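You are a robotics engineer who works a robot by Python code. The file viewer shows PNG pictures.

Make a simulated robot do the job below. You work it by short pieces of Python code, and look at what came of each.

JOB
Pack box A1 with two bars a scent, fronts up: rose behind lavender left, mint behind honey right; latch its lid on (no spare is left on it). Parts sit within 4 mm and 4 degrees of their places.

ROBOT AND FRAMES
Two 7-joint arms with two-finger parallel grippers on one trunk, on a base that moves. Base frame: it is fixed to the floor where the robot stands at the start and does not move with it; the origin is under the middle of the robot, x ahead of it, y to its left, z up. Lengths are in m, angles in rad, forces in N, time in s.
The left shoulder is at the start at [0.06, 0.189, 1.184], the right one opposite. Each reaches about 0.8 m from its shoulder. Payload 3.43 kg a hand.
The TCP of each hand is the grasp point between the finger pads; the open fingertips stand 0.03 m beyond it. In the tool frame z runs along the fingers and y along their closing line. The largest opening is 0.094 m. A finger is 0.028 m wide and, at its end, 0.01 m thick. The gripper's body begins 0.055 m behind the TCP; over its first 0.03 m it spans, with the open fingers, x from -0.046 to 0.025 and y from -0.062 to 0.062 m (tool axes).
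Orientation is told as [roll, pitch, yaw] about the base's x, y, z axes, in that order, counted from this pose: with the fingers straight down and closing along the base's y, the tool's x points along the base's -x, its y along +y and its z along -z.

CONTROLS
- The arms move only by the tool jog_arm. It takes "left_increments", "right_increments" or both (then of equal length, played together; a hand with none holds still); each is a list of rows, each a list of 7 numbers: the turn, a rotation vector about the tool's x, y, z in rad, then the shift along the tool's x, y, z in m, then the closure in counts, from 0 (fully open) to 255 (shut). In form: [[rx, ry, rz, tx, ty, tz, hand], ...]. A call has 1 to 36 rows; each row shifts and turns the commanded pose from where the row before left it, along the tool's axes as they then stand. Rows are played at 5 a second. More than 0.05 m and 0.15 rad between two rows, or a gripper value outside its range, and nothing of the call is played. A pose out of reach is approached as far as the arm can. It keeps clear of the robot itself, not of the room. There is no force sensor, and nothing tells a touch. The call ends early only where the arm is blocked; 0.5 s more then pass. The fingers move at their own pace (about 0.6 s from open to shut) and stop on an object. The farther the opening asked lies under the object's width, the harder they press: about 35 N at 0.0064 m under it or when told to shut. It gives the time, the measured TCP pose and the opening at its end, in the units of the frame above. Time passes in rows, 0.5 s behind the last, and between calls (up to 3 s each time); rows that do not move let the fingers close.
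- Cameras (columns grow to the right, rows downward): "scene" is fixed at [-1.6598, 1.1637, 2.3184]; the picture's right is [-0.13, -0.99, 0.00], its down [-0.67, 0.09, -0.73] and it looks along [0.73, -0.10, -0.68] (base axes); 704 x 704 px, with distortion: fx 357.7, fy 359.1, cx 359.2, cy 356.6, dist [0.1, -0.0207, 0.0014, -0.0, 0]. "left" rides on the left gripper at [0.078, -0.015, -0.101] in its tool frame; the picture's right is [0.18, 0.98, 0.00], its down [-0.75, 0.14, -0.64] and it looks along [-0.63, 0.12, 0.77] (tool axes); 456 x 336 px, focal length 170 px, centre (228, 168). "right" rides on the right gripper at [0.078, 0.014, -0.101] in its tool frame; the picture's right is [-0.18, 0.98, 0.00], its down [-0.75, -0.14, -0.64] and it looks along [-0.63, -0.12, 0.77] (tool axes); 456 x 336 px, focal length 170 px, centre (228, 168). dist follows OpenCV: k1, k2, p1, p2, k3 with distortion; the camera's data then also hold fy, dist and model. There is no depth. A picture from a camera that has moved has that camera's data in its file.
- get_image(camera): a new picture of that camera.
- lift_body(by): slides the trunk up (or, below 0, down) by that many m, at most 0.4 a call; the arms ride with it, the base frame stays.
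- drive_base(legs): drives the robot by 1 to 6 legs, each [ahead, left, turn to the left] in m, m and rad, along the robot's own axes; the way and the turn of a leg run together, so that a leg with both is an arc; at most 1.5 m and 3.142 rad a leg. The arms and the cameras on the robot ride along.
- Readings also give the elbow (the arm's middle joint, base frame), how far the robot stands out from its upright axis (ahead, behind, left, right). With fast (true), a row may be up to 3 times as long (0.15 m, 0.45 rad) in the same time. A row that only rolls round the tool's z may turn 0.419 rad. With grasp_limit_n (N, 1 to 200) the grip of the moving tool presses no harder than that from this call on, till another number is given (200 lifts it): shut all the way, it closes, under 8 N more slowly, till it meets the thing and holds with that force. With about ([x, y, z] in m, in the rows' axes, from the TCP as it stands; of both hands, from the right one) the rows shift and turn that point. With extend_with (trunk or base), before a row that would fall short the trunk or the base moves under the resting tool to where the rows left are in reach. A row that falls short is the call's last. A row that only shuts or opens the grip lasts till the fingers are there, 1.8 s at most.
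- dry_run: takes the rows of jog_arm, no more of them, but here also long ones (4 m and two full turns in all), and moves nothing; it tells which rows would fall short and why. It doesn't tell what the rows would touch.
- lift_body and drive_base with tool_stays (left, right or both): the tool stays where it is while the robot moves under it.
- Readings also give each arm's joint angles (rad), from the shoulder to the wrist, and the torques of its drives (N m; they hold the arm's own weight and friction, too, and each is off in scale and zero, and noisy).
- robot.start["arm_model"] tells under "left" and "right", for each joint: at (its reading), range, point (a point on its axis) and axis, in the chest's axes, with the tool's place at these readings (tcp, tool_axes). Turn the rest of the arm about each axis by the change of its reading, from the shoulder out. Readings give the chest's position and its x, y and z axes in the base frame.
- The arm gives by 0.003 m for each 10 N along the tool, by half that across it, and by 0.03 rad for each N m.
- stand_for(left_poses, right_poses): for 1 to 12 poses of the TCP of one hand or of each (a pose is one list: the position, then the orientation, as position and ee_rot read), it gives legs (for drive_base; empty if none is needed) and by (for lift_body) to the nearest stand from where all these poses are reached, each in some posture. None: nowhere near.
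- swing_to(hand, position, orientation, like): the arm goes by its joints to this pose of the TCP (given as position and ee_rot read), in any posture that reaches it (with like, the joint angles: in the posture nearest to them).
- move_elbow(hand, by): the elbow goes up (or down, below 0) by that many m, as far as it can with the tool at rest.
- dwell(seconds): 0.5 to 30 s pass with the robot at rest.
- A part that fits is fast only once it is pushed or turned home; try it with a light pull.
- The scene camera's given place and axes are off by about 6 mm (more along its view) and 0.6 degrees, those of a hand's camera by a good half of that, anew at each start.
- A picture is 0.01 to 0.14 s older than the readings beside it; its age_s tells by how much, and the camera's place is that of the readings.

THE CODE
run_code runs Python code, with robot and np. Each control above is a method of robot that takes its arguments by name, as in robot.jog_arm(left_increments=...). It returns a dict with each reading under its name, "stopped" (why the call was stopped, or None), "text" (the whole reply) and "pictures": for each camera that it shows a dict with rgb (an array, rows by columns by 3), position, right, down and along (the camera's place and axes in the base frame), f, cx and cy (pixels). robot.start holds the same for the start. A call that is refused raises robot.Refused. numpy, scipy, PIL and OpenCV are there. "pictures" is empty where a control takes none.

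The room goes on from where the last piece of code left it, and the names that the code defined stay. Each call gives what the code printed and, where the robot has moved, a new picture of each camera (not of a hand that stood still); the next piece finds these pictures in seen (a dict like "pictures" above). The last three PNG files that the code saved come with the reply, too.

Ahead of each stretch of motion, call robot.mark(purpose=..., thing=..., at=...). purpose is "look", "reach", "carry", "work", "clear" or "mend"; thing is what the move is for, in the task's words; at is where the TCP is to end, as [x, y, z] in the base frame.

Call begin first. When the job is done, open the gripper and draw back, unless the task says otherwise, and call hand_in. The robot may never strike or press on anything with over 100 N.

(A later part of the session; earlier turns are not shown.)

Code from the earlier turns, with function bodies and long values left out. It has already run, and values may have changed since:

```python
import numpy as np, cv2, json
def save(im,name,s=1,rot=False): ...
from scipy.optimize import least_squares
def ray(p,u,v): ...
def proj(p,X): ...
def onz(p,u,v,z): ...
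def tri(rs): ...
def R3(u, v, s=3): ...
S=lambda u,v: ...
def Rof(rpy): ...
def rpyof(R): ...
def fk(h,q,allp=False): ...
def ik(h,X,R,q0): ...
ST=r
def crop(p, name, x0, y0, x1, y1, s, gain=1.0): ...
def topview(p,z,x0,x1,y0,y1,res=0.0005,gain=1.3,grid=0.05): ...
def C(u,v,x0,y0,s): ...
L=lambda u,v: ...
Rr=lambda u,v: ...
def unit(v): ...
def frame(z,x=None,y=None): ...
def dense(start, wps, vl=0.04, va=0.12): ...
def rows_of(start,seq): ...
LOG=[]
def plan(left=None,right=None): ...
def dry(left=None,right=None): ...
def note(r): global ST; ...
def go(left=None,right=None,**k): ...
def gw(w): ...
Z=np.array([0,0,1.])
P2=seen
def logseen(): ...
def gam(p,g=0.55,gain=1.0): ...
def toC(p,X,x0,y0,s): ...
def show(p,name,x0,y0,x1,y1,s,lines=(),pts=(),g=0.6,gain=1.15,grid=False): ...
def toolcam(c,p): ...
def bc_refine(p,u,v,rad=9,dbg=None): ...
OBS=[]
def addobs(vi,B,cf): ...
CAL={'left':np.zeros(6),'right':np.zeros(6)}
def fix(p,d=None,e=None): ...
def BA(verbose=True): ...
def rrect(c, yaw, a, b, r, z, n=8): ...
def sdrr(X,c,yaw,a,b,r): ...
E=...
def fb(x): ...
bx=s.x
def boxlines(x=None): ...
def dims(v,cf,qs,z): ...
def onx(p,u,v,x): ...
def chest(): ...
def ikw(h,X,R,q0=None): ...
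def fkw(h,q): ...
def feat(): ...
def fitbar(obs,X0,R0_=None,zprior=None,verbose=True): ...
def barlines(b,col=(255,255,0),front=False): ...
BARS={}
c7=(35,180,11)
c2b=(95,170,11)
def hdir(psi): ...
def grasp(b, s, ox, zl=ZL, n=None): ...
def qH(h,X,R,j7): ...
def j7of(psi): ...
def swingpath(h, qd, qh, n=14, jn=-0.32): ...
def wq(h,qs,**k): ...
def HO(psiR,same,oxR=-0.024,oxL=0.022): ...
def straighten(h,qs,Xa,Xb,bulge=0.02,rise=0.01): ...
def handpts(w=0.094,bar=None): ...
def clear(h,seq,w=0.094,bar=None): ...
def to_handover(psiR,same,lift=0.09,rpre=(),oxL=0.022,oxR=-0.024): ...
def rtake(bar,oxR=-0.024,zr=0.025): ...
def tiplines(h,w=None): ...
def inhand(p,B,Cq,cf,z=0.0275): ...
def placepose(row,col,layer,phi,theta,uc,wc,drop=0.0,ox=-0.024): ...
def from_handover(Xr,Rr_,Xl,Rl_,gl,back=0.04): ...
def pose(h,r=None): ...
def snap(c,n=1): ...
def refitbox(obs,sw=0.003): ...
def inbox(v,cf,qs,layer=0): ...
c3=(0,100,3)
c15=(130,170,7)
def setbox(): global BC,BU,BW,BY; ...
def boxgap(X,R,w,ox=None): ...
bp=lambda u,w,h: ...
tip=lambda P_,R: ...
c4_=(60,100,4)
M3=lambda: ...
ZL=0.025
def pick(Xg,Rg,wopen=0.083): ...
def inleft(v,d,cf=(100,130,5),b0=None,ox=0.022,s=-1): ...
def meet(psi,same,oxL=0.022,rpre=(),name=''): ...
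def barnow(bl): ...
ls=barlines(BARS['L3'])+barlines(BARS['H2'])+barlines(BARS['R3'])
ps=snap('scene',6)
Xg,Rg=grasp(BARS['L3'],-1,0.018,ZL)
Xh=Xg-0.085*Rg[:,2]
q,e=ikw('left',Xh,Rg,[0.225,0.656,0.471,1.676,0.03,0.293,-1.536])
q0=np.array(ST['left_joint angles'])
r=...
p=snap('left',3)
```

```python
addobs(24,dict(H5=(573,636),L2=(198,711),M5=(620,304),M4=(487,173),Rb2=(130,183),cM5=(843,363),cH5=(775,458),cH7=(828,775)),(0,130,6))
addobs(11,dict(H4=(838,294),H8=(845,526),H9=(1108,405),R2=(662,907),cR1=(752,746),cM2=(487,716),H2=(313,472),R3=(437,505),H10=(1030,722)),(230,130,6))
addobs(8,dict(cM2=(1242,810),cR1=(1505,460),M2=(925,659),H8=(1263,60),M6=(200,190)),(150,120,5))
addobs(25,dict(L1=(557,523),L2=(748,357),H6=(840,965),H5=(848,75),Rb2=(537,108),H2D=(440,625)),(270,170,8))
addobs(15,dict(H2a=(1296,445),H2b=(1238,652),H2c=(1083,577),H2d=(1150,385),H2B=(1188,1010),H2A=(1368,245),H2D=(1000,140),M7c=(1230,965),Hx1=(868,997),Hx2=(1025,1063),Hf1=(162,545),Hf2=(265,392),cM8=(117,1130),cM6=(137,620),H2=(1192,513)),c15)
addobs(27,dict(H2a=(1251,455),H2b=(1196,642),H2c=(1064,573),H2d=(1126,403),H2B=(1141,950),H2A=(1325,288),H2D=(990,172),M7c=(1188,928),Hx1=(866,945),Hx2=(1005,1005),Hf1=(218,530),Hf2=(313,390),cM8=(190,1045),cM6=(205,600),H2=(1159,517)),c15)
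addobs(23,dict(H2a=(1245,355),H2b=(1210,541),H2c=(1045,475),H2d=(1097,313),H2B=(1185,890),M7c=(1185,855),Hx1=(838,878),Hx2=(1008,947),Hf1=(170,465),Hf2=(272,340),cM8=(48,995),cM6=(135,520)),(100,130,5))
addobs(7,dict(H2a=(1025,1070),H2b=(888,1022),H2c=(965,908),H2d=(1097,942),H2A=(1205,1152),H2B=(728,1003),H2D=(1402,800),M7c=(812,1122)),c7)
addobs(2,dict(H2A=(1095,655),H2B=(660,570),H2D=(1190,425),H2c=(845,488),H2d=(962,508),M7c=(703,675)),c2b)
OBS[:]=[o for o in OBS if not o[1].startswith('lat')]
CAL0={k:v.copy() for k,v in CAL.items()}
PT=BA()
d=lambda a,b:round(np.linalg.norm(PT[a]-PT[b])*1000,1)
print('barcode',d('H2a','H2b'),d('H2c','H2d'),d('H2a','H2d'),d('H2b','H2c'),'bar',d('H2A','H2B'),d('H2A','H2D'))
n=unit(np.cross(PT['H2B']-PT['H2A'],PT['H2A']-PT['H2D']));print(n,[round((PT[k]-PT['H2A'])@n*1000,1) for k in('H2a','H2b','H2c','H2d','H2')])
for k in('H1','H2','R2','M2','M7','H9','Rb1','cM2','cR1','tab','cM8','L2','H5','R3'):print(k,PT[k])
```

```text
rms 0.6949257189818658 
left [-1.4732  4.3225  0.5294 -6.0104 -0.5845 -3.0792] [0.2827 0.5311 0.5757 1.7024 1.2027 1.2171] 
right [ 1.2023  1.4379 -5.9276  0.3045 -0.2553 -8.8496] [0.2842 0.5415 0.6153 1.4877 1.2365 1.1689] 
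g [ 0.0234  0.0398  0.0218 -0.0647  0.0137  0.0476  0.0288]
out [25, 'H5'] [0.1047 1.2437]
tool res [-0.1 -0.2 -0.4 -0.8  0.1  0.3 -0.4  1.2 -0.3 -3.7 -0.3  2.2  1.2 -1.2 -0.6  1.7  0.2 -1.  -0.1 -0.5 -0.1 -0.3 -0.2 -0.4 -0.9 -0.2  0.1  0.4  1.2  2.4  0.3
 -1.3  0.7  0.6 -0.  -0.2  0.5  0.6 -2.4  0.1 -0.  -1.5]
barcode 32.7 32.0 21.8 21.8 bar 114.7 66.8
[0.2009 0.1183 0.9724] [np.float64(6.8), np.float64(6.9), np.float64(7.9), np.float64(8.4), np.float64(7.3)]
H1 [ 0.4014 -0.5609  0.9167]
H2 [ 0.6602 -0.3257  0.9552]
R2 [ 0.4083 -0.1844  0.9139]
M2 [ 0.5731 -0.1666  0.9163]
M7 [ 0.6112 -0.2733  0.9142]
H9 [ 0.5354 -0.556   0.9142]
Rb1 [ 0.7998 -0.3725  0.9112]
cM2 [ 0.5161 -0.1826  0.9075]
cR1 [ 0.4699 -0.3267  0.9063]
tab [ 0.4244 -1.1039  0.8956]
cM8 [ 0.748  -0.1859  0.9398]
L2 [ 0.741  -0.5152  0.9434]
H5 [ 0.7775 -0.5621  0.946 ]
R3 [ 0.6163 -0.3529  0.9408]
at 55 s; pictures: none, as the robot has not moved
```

```python
ZT=0.897;BL,BWd,BT=0.0573,0.0335,0.008;bcp=[0.0162,0.0292,0.0074]
o15=(15,c15,dict(A=(260,980),B=(515,178),C=(888,238),D=(815,1122),a=(388,615),b=(460,388),c=(598,408),d=(547,647)))
o7=(7,c7,dict(B=(1290,398),C=(1240,700),D=(685,760),a=(945,435),b=(1090,425),c=(1073,520),d=(922,535)))
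o23=(23,(100,130,5),dict(A=(212,845),B=(497,143),C=(838,192),D=(812,1000),a=(371,485),b=(447,292),c=(577,310),d=(522,515)))
o27=(27,c15,dict(A=(320,913),C=(880,268),D=(813,1045),a=(440,594),b=(501,392),c=(628,413),d=(577,625)))
b15=fitbar([o7,o15],*BARS['L3']);b23=fitbar([o23],*b15);b27=fitbar([o27],*b15)
BARS['H2']=fitbar([(7,c7,dict(A=(1205,1152),B=(728,1003),D=(1402,800),a=(1025,1070),b=(888,1022),c=(965,908),d=(1097,942))),(2,c2b,dict(A=(1095,655),B=(660,570),D=(1190,425),c=(845,488),d=(962,508))),
 (15,c15,dict(A=(1368,245),B=(1188,1010),D=(1000,140),a=(1296,445),b=(1238,652),c=(1083,577),d=(1150,385))),(27,c15,dict(a=(1251,455),b=(1196,642),c=(1064,573),d=(1126,403),B=(1141,950),A=(1325,288),D=(990,172)))],*BARS['H2'])
for v,cf_,d in((15,c15,dict(a=(1296,445),b=(1238,652),c=(1083,577),d=(1150,385),B=(1188,1010),A=(1368,245),D=(1000,140))),(23,(100,130,5),dict(a=(1245,355),b=(1210,541),c=(1045,475),d=(1097,313),B=(1185,890))),(27,c15,dict(a=(1251,455),b=(1196,642),c=(1064,573),d=(1126,403),B=(1141,950),A=(1325,288),D=(990,172)))):
    fitbar([(v,cf_,d)],*BARS['H2'])
inleft(23,o23[2]);inleft(10,dict(a=(463,243),b=(520,114),c=(628,127),d=(592,265),A=(352,493),D=(823,595)),ox=-0.022)
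X,R=LOG[23]['X'],LOG[23]['R']
T=np.array([(sx*0.014,sy*y,0.03) for sy in(1,-1) for y in(0.0342,0.044,0.051) for sx in(1,-1)])@R.T+X
print(np.c_[T,(T-BARS['H2'][0])@BARS['H2'][1],(T-b15[0])@b15[1]].round(4))
show(fix(LOG[23]),'a.png',150,160,300,260,10,g=0.7)
```

```text
c [ 0.7293 -0.2748  0.9572] x [ 0.39  -0.92   0.027] y [0.92  0.391 0.029] n [-0.037  0.013  0.999] sd [0.4 0.3 0.9] [1.4 1.7 0.5] res 1.8 0.75
c [ 0.7283 -0.2747  0.9575] x [ 0.399 -0.917  0.012] y [0.917 0.399 0.005] n [-0.01   0.009  1.   ] sd [0.3 0.2 0.8] [0.9 1.3 0.4] res 1.8 0.7
c [ 0.729  -0.2726  0.9583] x [ 0.394 -0.919  0.014] y [0.919 0.394 0.025] n [-0.029  0.003  1.   ] sd [0.6 0.4 1.8] [1.9 3.2 0.7] res 1.3 0.56
c [ 0.6769 -0.3258  0.944 ] x [-0.067  0.992 -0.105] y [-0.983 -0.048  0.175] n [0.168 0.115 0.979] sd [0.3 0.3 0.7] [1.2 1.5 0.4] res 1.4 0.63
c [ 0.6767 -0.326   0.9444] x [-0.066  0.993 -0.1  ] y [-0.98  -0.045  0.196] n [0.19  0.111 0.975] sd [0.5 1.  2. ] [2.1 2.5 0.6] res 1.0 0.48
c [ 0.6759 -0.3258  0.9443] x [-0.056  0.994 -0.096] y [-0.974 -0.033  0.224] n [0.22  0.107 0.97 ] sd [0.6 0.8 1.2] [1.5 2.3 0.8] res 0.7 0.43
c [ 0.6767 -0.3257  0.9428] x [-0.069  0.992 -0.109] y [-0.983 -0.049  0.174] n [0.168 0.12  0.979] sd [0.6 1.3 2.6] [2.  2.4 0.7] res 0.7 0.34
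c [ 0.0208 -0.0004  0.02  ] x [-1.     0.005  0.015] y [0.006 1.    0.007] n [-0.015  0.007 -1.   ] sd [0.3 0.3 0.8] [1.3 0.9 0.4] res 1.8 0.7
c [-0.0197 -0.0007  0.0191] x [-1.    -0.005  0.024] y [-0.005  1.    -0.009] n [-0.024 -0.009 -1.   ] sd [0.7 0.5 1.1] [2.1 1.1 0.7] res 0.8 0.47
[[ 0.7643 -0.2676  0.9504  0.0511 -0.0876  0.0277  0.0069  0.0348 -0.008 ]
 [ 0.7753 -0.2933  0.9512  0.0248 -0.0971  0.0274  0.0349  0.0349 -0.0079]
 [ 0.7733 -0.2638  0.9505  0.0544 -0.0966  0.0297  0.0069  0.0446 -0.0082]
 [ 0.7843 -0.2895  0.9513  0.028  -0.1061  0.0295  0.0349  0.0447 -0.0081]
 [ 0.7797 -0.261   0.9506  0.0567 -0.1031  0.0312  0.0068  0.0516 -0.0083]
 [ 0.7907 -0.2867  0.9514  0.0303 -0.1125  0.0309  0.0348  0.0517 -0.0082]
 [ 0.7014 -0.2946  0.9496  0.0286 -0.0246  0.0133  0.0072 -0.0336 -0.0068]
 [ 0.7125 -0.3204  0.9505  0.0023 -0.0341  0.013   0.0352 -0.0335 -0.0067]
 [ 0.6924 -0.2985  0.9495  0.0254 -0.0156  0.0112  0.0073 -0.0434 -0.0066]
 [ 0.7035 -0.3242  0.9504 -0.0009 -0.0251  0.0109  0.0353 -0.0433 -0.0065]
 [ 0.686  -0.3013  0.9494  0.0231 -0.0092  0.0097  0.0073 -0.0504 -0.0065]
 [ 0.697  -0.327   0.9503 -0.0032 -0.0186  0.0094  0.0353 -0.0503 -0.0064]]
at 55 s; pictures: a.png
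```

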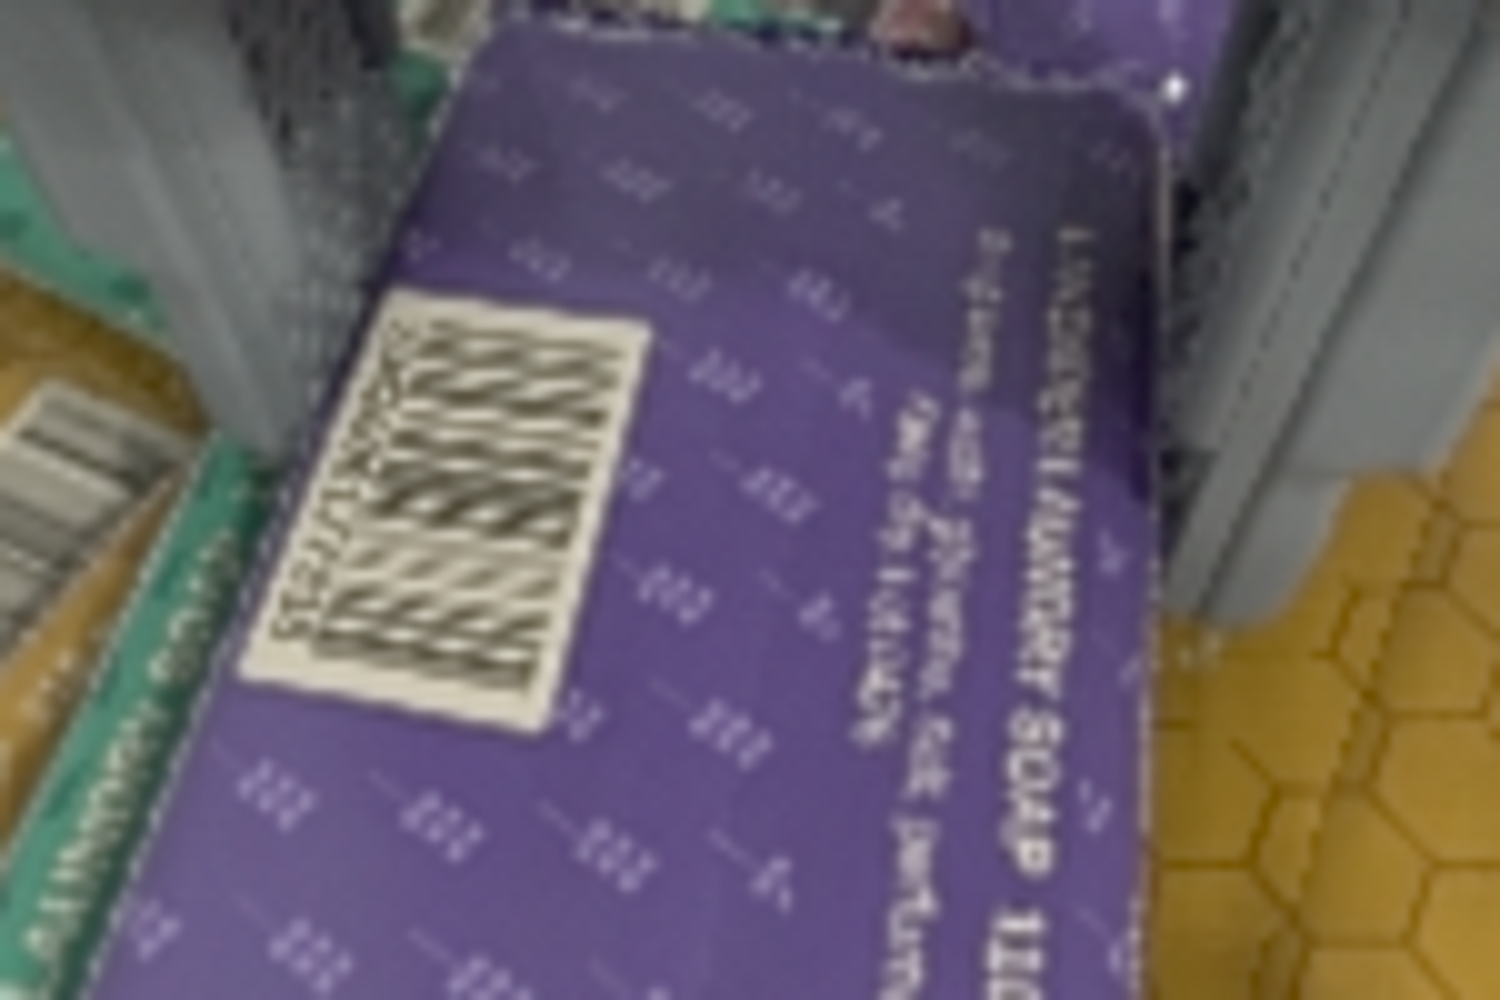

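```python
BARS['L3']=b27;ZL=0.023
Xg,Rg=grasp(b27,-1,0.017,ZL,n=[-0.022,0.008,1]);print(Xg)
robot.mark(purpose="mend",thing="first lavender bar, to grip it anew",at=[float(a) for a in Xg])
X,R=pose('left')
r=go(left=[dict(X=Xg-0.045*Rg[:,2],R=Rg,g=gw(0.083),T=4),dict(X=Xg,v=0.018,stop=1),dict(hold=1),dict(g=255,hold=1),dict(hold=2)],grasp_limit_n=200)
p0=snap('left',2)
r=go(left=[dict(X=Xg-0.025*Rg[:,2],v=0.01)])
p=snap('left',2)
show(fix(p0),'a.png',100,130,360,336,5,barlines(b27)+tiplines('left'),g=0.8)
show(fix(p),'b.png',100,130,360,336,5,g=0.8)
```

```text
[ 0.7352 -0.288   0.9816]
left rows 13 t 58.4 pos [ 0.7342 -0.2893  0.9814] err mm [-1.  -1.3 -0.2] rot err [ 0.001 -0.    -0.009] w 0.0683 q [0.251, 1.218, -0.398, 2.073, 0.063, 0.23, -1.593]
chest [0.3285, -0.6177, 1.3033] log 27
snap left 28
left rows 5 t 59.6 pos [ 0.7353 -0.2887  1.0062] err mm [ 0.7 -0.9 -0.4] rot err [-0.003  0.001 -0.   ] w 0.0683 q [0.257, 1.148, -0.405, 2.107, 0.054, 0.272, -1.59]
chest [0.3284, -0.6177, 1.3033] log 28
snap left 29
at 60 s; pictures: scene, left, a.png, b.png
```

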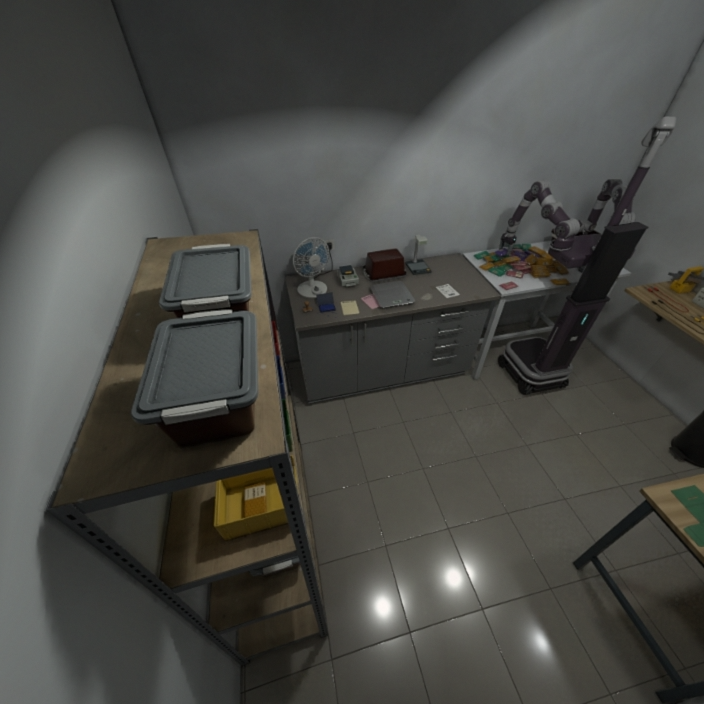

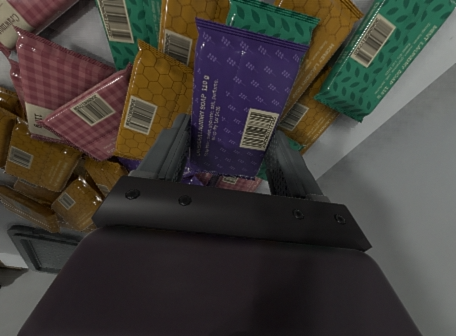

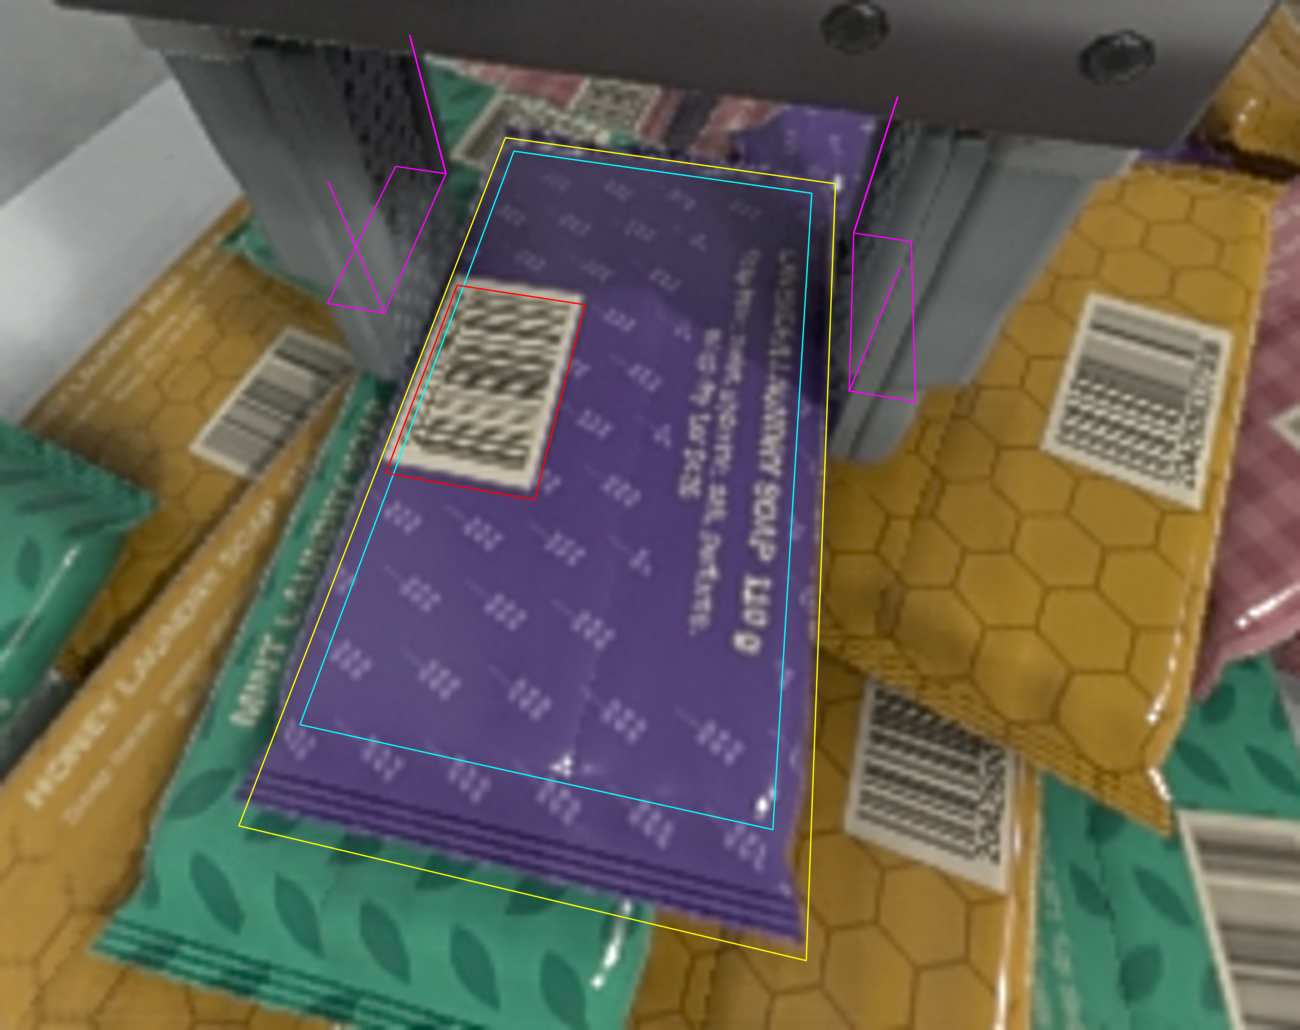

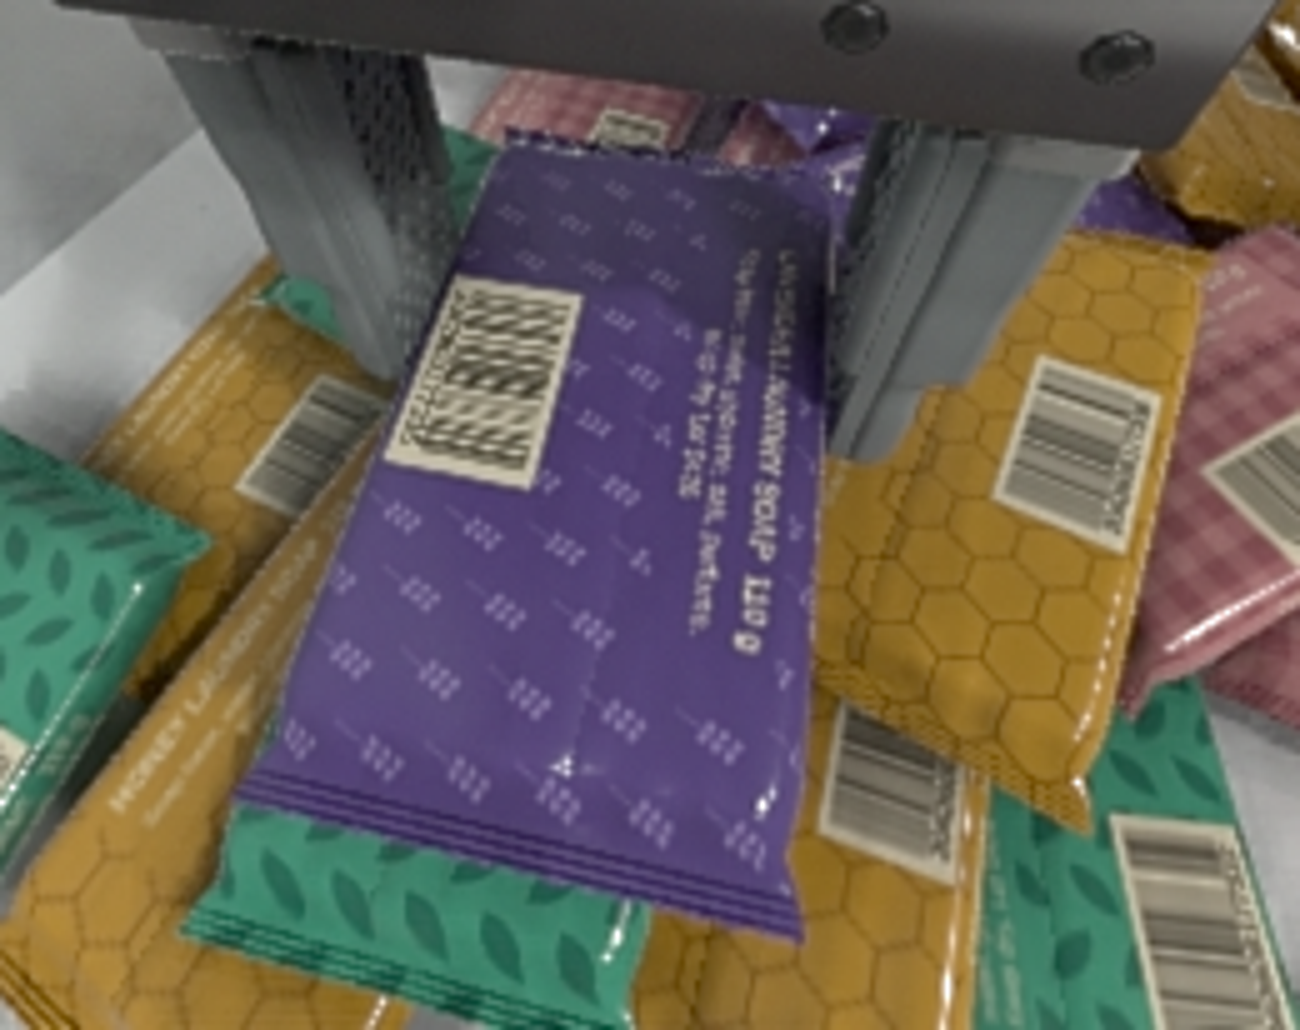

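```python
def swingpath(h,qd,qh,n=14,jn=-0.40):
    l1=np.hypot(max(qd[5]-0.25,0),qd[4]*0.3)+0.05;l2=min(qd[5],0.25)-jn;l3=1.65
    sk=np.cumsum([0,l1,l2,l3]);sk/=sk[-1]
    out=[]
    ss=np.unique(np.r_[sk,np.linspace(sk[1],sk[2],6),np.linspace(sk[2],1,9)])
    for s in ss:
        q=qd+(qh-qd)*s;t=0
        if s<=sk[2]+1e-9:
            q[4]=np.interp(s,sk[:3],[qd[4],0,0]);q[5]=np.interp(s,sk[:3],[qd[5],min(qd[5],0.25),jn])
        else:
            t=(s-sk[2])/(1-sk[2]);a=np.array([jn,0.]);b=qh[5]*np.array([np.cos(qh[4]),np.sin(qh[4])]);m=np.array([jn-0.18,0.05])
            v=(1-t)**2*a+2*t*(1-t)*m+t*t*b
            q[5]=-np.linalg.norm(v);q[4]=np.arctan2(-v[1],-v[0])
        q[6]=(qd[4]+qd[6])+((qh[4]+qh[6])-(qd[4]+qd[6]))*t-q[4]
        out.append(q)
    return out
def inplane(h,seq):
    # model joints along the rows
    q=np.array(ST[h+'_joint angles']);o=[]
    for X,R,g in seq:
        wp=X-0.205*R[:,2];sh=fkw(h,q)[2][1];d=unit(np.r_[(wp-sh)[:2],0]);nrm=np.cross(Z,d)
        o.append((round(float(np.degrees(np.arctan2(R[:,2]@d,-R[2,2]))),0),round(float(np.degrees(np.arcsin(R[:,2]@nrm))),1)))
    return o
bl=inleft(29,dict(A=(233,800),B=(507,130),C=(838,182),D=(805,945),a=(384,461),b=(456,276),c=(583,294),d=(531,491)))
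XL,RL,XR,RR,jl,jr=HO(np.radians(-110),True,-0.027,0.017)
X,R=pose('left');Xu2=X+0.06*Z
qd,_=ikw('left',Xu2,R,[0.25,0.8,0.2,1.7,0.05,0.3,-1.6]);qs=straighten('left',swingpath('left',qd,qH('left',XL,RL,jl)),Xu2,XL,0.03)
wl=wq('left',qs);wl[-1].update(X=XL,R=RL);wl[0]['v']=0.03
st,sq=plan(left=wl);print(inplane('left',sq['left']));print(qd,clear('left',sq['left'],bar=0.017).min(0))
r=dry(left=wl);assert 'every row' in r['text']
robot.mark(purpose="carry",thing="first lavender bar, to the right hand to turn it front up",at=[float(a) for a in XL])
r=go(left=wl)
pl=snap('left',2);pr=snap('right',2)
bar=barnow(bl)
show(fix(pl),'a.png',100,130,360,336,5,barlines(bar),g=0.8)
show(fix(pr),'b.png',100,130,360,336,5,barlines(bar,front=True)+tiplines('left'),g=0.8)
```

```text
c [ 0.0165 -0.0002  0.0221] x [-1.     0.001  0.002] y [ 0.001  1.    -0.006] n [-0.002 -0.006 -1.   ] sd [0.3 0.3 0.9] [1.4 0.9 0.4] res 1.6 0.69
[(1.0, -0.8), (1.0, -0.8), (3.0, -0.7), (9.0, -0.2), (16.0, -0.1), (24.0, -0.1), (31.0, -0.3), (34.0, -1.5), (35.0, -4.2), (35.0, -7.9), (35.0, -12.3), (35.0, -17.2), (34.0, -22.3), (33.0, -27.8), (31.0, -33.5), (29.0, -39.1), (26.0, -45.0), (24.0, -50.6), (20.0, -56.2), (16.0, -61.9), (11.0, -67.4), (3.0, -72.7), (-10.0, -77.7), (-33.0, -81.9), (-73.0, -84.0), (-90.0, -84.0)]
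[ 0.2502  0.6755  0.1993  1.8309  0.0348  0.4184 -1.5635] [0.9804 9.     0.4274]
rows [26]
every row is in reach
left rows 26 t 65.3 pos [ 0.7196 -0.5575  1.1547] err mm [ 0.7 -1.9 -1.1] rot err [0.002 0.003 0.004] w 0.0683 q [0.108, 1.141, -0.147, 2.126, -1.677, -1.573, 1.241]
chest [0.3284, -0.6181, 1.3033] log 29
snap left 30
snap right 31
at 65 s; pictures: scene, left, a.png, b.png
```

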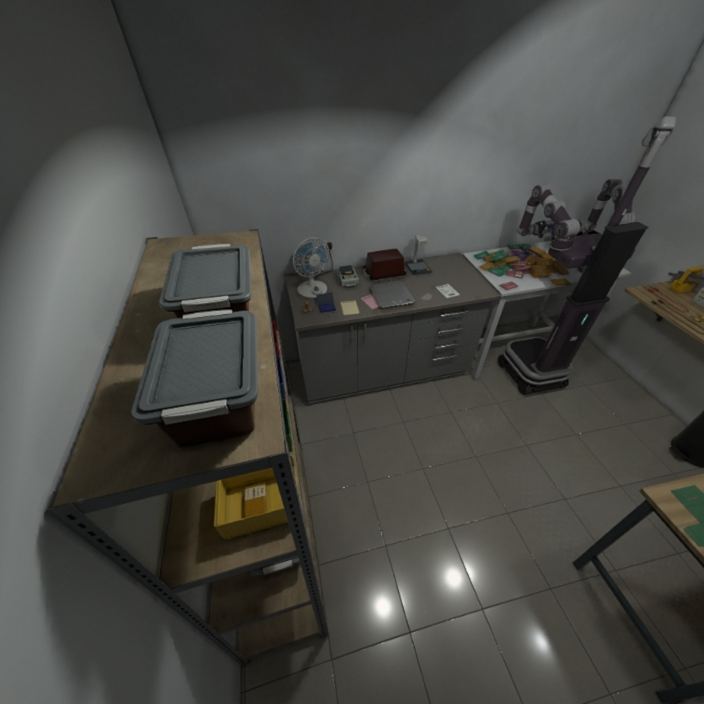

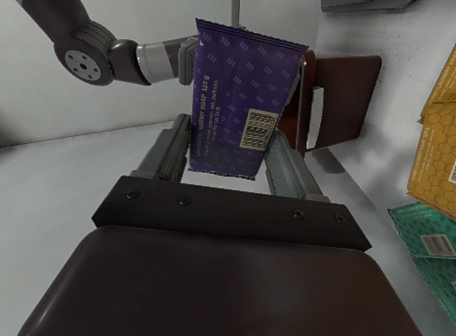

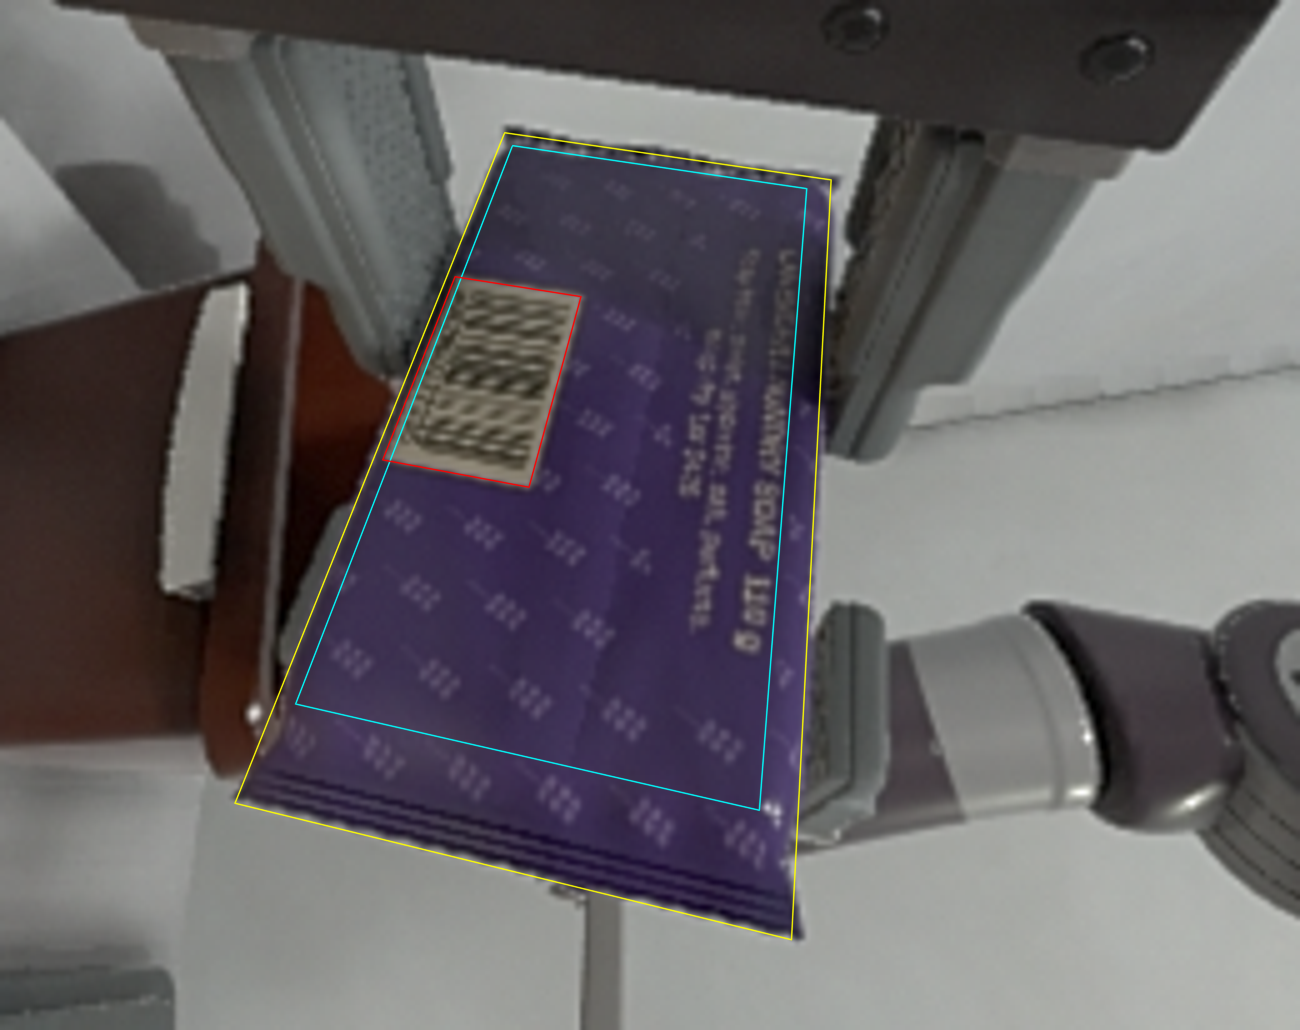

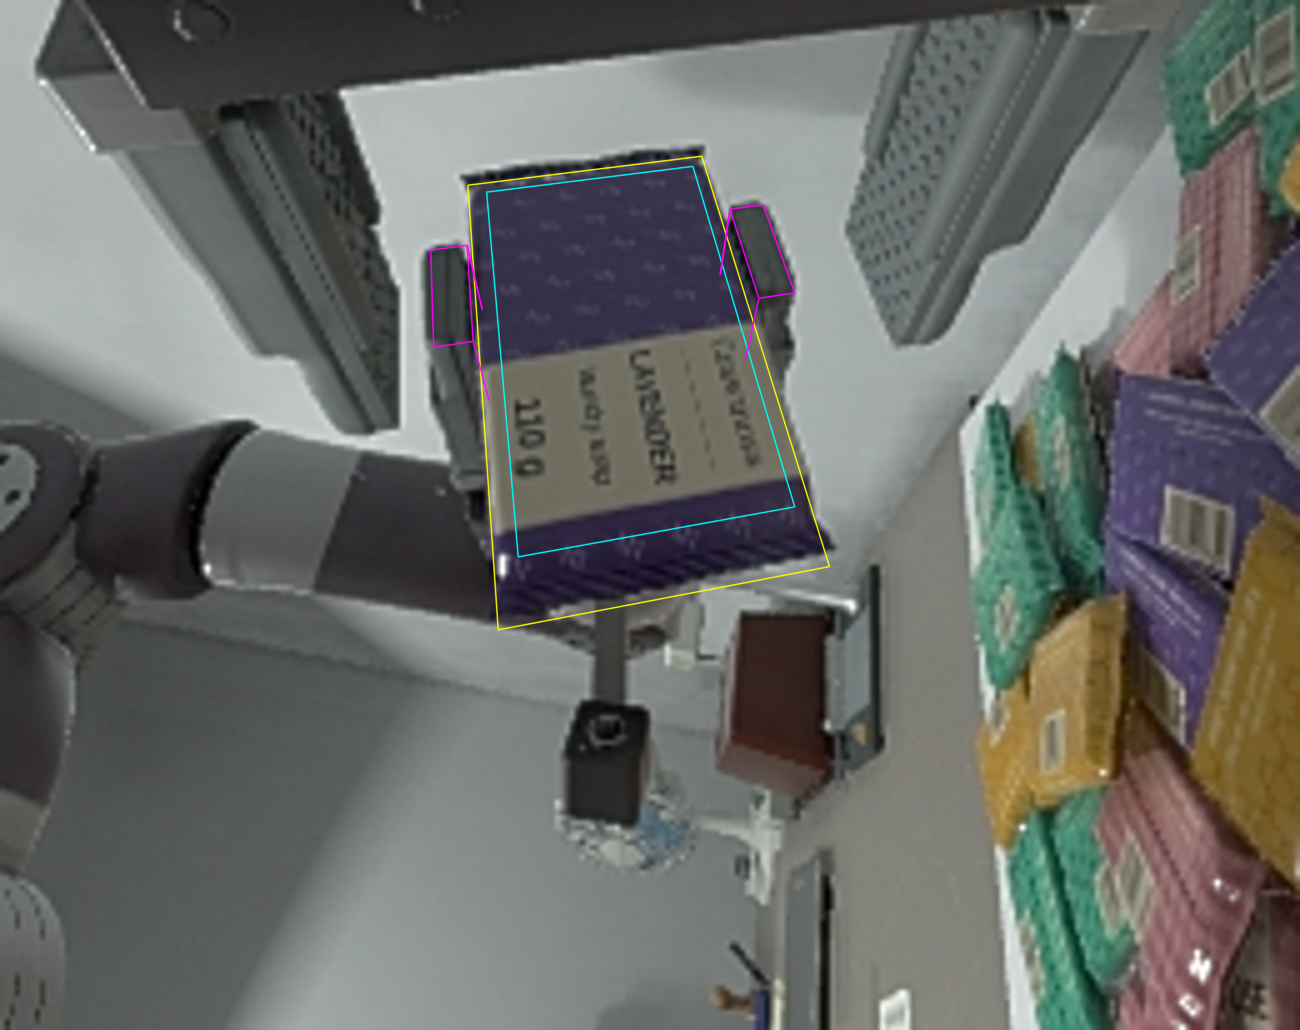

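```python
cf=(100,130,5)
bar=fitbar([(30,cf,dict(A=(233,800),B=(503,128),C=(840,178),D=(805,940),a=(384,461),b=(456,276),c=(583,294),d=(531,491))),(31,cf,dict(D=(497,622),A=(836,548),C=(460,178),B=(705,147)))],*bar)
XL_,RL_=pose('left');print('in left',RL_.T@(bar[0]-XL_))
ZR=0.0245
def take(bar,oxR,name):
    Xt,Rt=rtake(bar,oxR,ZR);XL_,RL_=pose('left')
    print('move',pose('right')[1].T@(Xt-pose('right')[0]),'left tcp in right',Rt.T@(XL_-Xt))
    w=[dict(X=Xt,R=Rt,v=0.022,stop=1),dict(hold=1),dict(g=255,hold=1)]
    r=dry(right=w);assert 'every row' in r['text']
    robot.mark(purpose="reach",thing=name+", in the left hand",at=[float(a) for a in Xt])
    r=go(right=w,grasp_limit_n=200)
    return snap('right',2)
pr=take(bar,-0.026,'first lavender bar')
show(fix(pr),'b.png',150,130,310,270,9,barlines(bar,front=True)+tiplines('right')+tiplines('left'),g=0.7)
```

```text
c [ 0.7059 -0.5808  1.1497] x [0.932 0.121 0.343] y [ 0.339  0.053 -0.939] n [-0.131  0.991  0.008] sd [0.4 0.7 0.2] [1.2 0.4 1. ] res 3.5 1.25
in left [ 0.0163 -0.0003  0.0227]
move [0.0042 0.0005 0.0485] left tcp in right [-0.0423 -0.0003  0.0472]
rows [6]
every row is in reach
right rows 6 t 67.3 pos [ 0.6845 -0.6078  1.1387] err mm [ 0.2  0.  -2.2] rot err [-0.001 -0.004  0.001] w 0.0684 q [0.145, 0.761, 0.632, 1.773, -1.721, -1.567, 1.194]
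chest [0.3285, -0.618, 1.3033] log 31
snap right 32
at 67 s; pictures: scene, right, b.png
```

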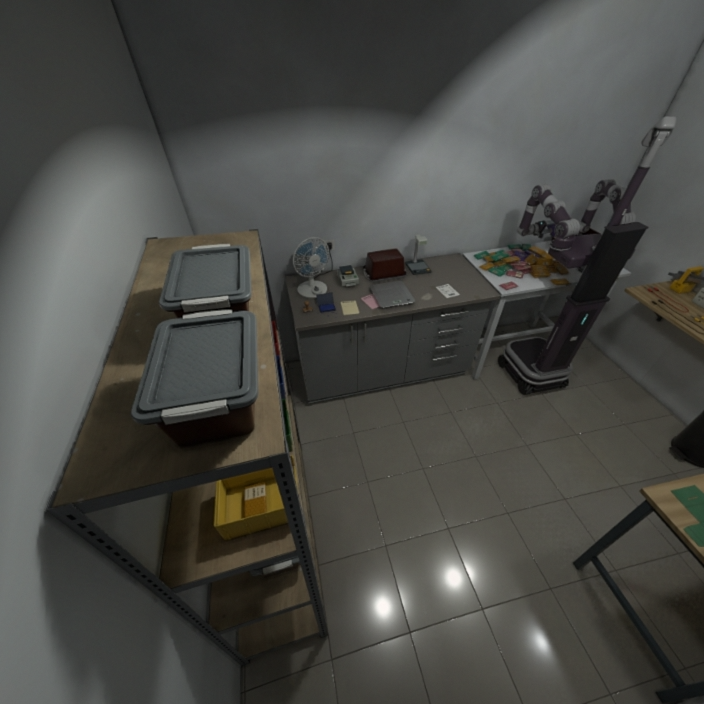

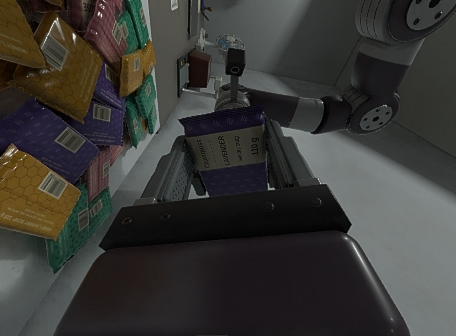

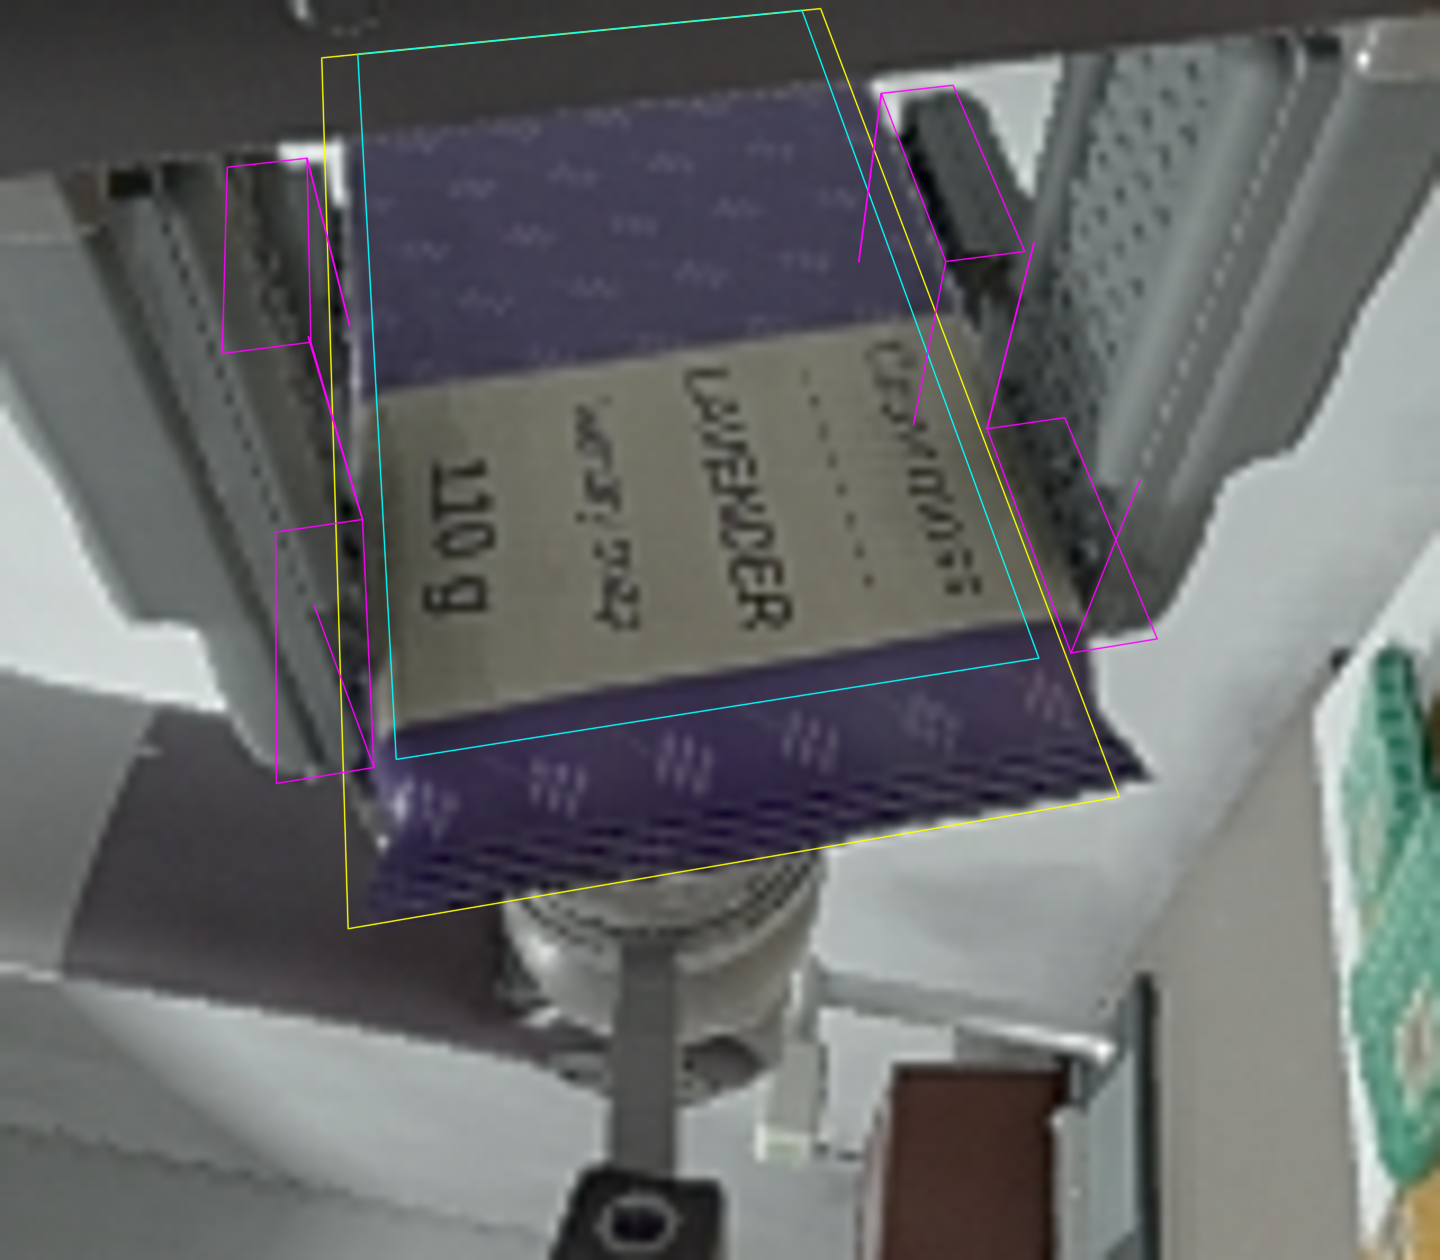

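```python
Pn=inhand(LOG[32],(360,925),(1155,778),(150,130,9),0.0235)
E2=dict(out=[(19,c3,[(513,330),(507,500),(503,700),(990,185),(1130,370),(1250,515),(1365,660)]),(22,c4_,[(273,320),(198,640),(126,940),(902,290),(1043,580),(1224,935),(400,253),(810,216),(300,277),(865,236)])],
        inn=[(19,c3,[(620,185),(790,127)]),(22,c4_,[(380,279),(560,260)])],flo=[(19,c3,[(960,455),(1085,700),(700,620)]),(20,c4_,[(165,680),(105,920),(1100,800),(1170,930)])],bot=[])
def fb2(x):
    res=[]
    for EE,c,yaw in((E,x[14:16],x[16]),(E2,x[:2],x[2])):
        for k,(a,b,r,z) in dict(out=(x[4],x[5],x[6],x[3]-0.001),inn=(x[7],x[8],x[9],x[3]),flo=(x[10],x[11],0.012,0.901),bot=(x[12],x[13],0.015,ZT+0.002)).items():
            for v,cf_,pts in EE[k]:
                p=fix(LOG[v])
                for q in pts: res.append(sdrr(onz(p,*C(*q,*cf_),z),c,yaw,a,b,r))
    return np.array(res)*1000
s=least_squares(fb2,np.r_[bx[:14],0.8385,-0.8829,0.1687],loss='soft_l1',x_scale=0.001);print(s.x,'\n',s.fun.round(1))
bx=s.x[:14].copy();setbox()
inbox(22,c4_,[(455,478),(599,453),(637,746),(442,790)]);inbox(21,c4_,[(672,622),(242,712)])
show(fix(LOG[22]),'a.png',60,100,400,336,4,boxlines(),g=0.5,gain=1.3)
show(fix(LOG[30]),'b.png',60,160,200,310,9,boxlines(),g=0.5,gain=1.2)
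```

```text
near end in tool [[ 0.0315  0.0354  0.0235]
 [ 0.0308 -0.0352  0.0235]]
[ 0.8455 -0.8838  0.1764  1.0325  0.1055  0.1436  0.0241  0.0937  0.1318  0.0163  0.0768  0.1182  0.0763  0.1181  0.8377 -0.8826  0.1679] 
 [-0.5 -0.2 -0.4 -0.1  1.  -0.2 -0.4 -0.8 -0.4 -0.7 -1.4 -0.3 -1.2 -0.8  0.4  1.1  1.  -0.2 -1.  -1.3 -1.8 -1.5 -2.2  0.5 -0.8 -1.1  2.   2.9 -2.7  0.4 -0.
 -0.9  0.9  1.4  0.1  0.1 -0.1  1.2 -0.3 -0.5 -1.1  0.2  0.4  0.2  1.  -1.  -1.2  1.8  0.8 -0.7  0.3 -0.6 -1.  -0.1 -0.1 -0.4 -1.1  1.3  0.8  0.3  1.3 -0.6
  0.3 -0.1  1.6  0.5  2.   2.2  0.8  0.4  0.5  1.6  0.1  0.8  0.3  0.1  2.   0.3 -1.  -2.  -0.1  0.6 -1.2 -0.4 -0.8  2.3  2.  -1.4  0.2]
u,w mm [[71.0, -112.9], [3.6, -115.2], [2.5, 3.0], [72.8, 3.8]]
u,w mm [[1.3, 2.1], [71.2, 3.6]]
at 67 s; pictures: a.png, b.png
```

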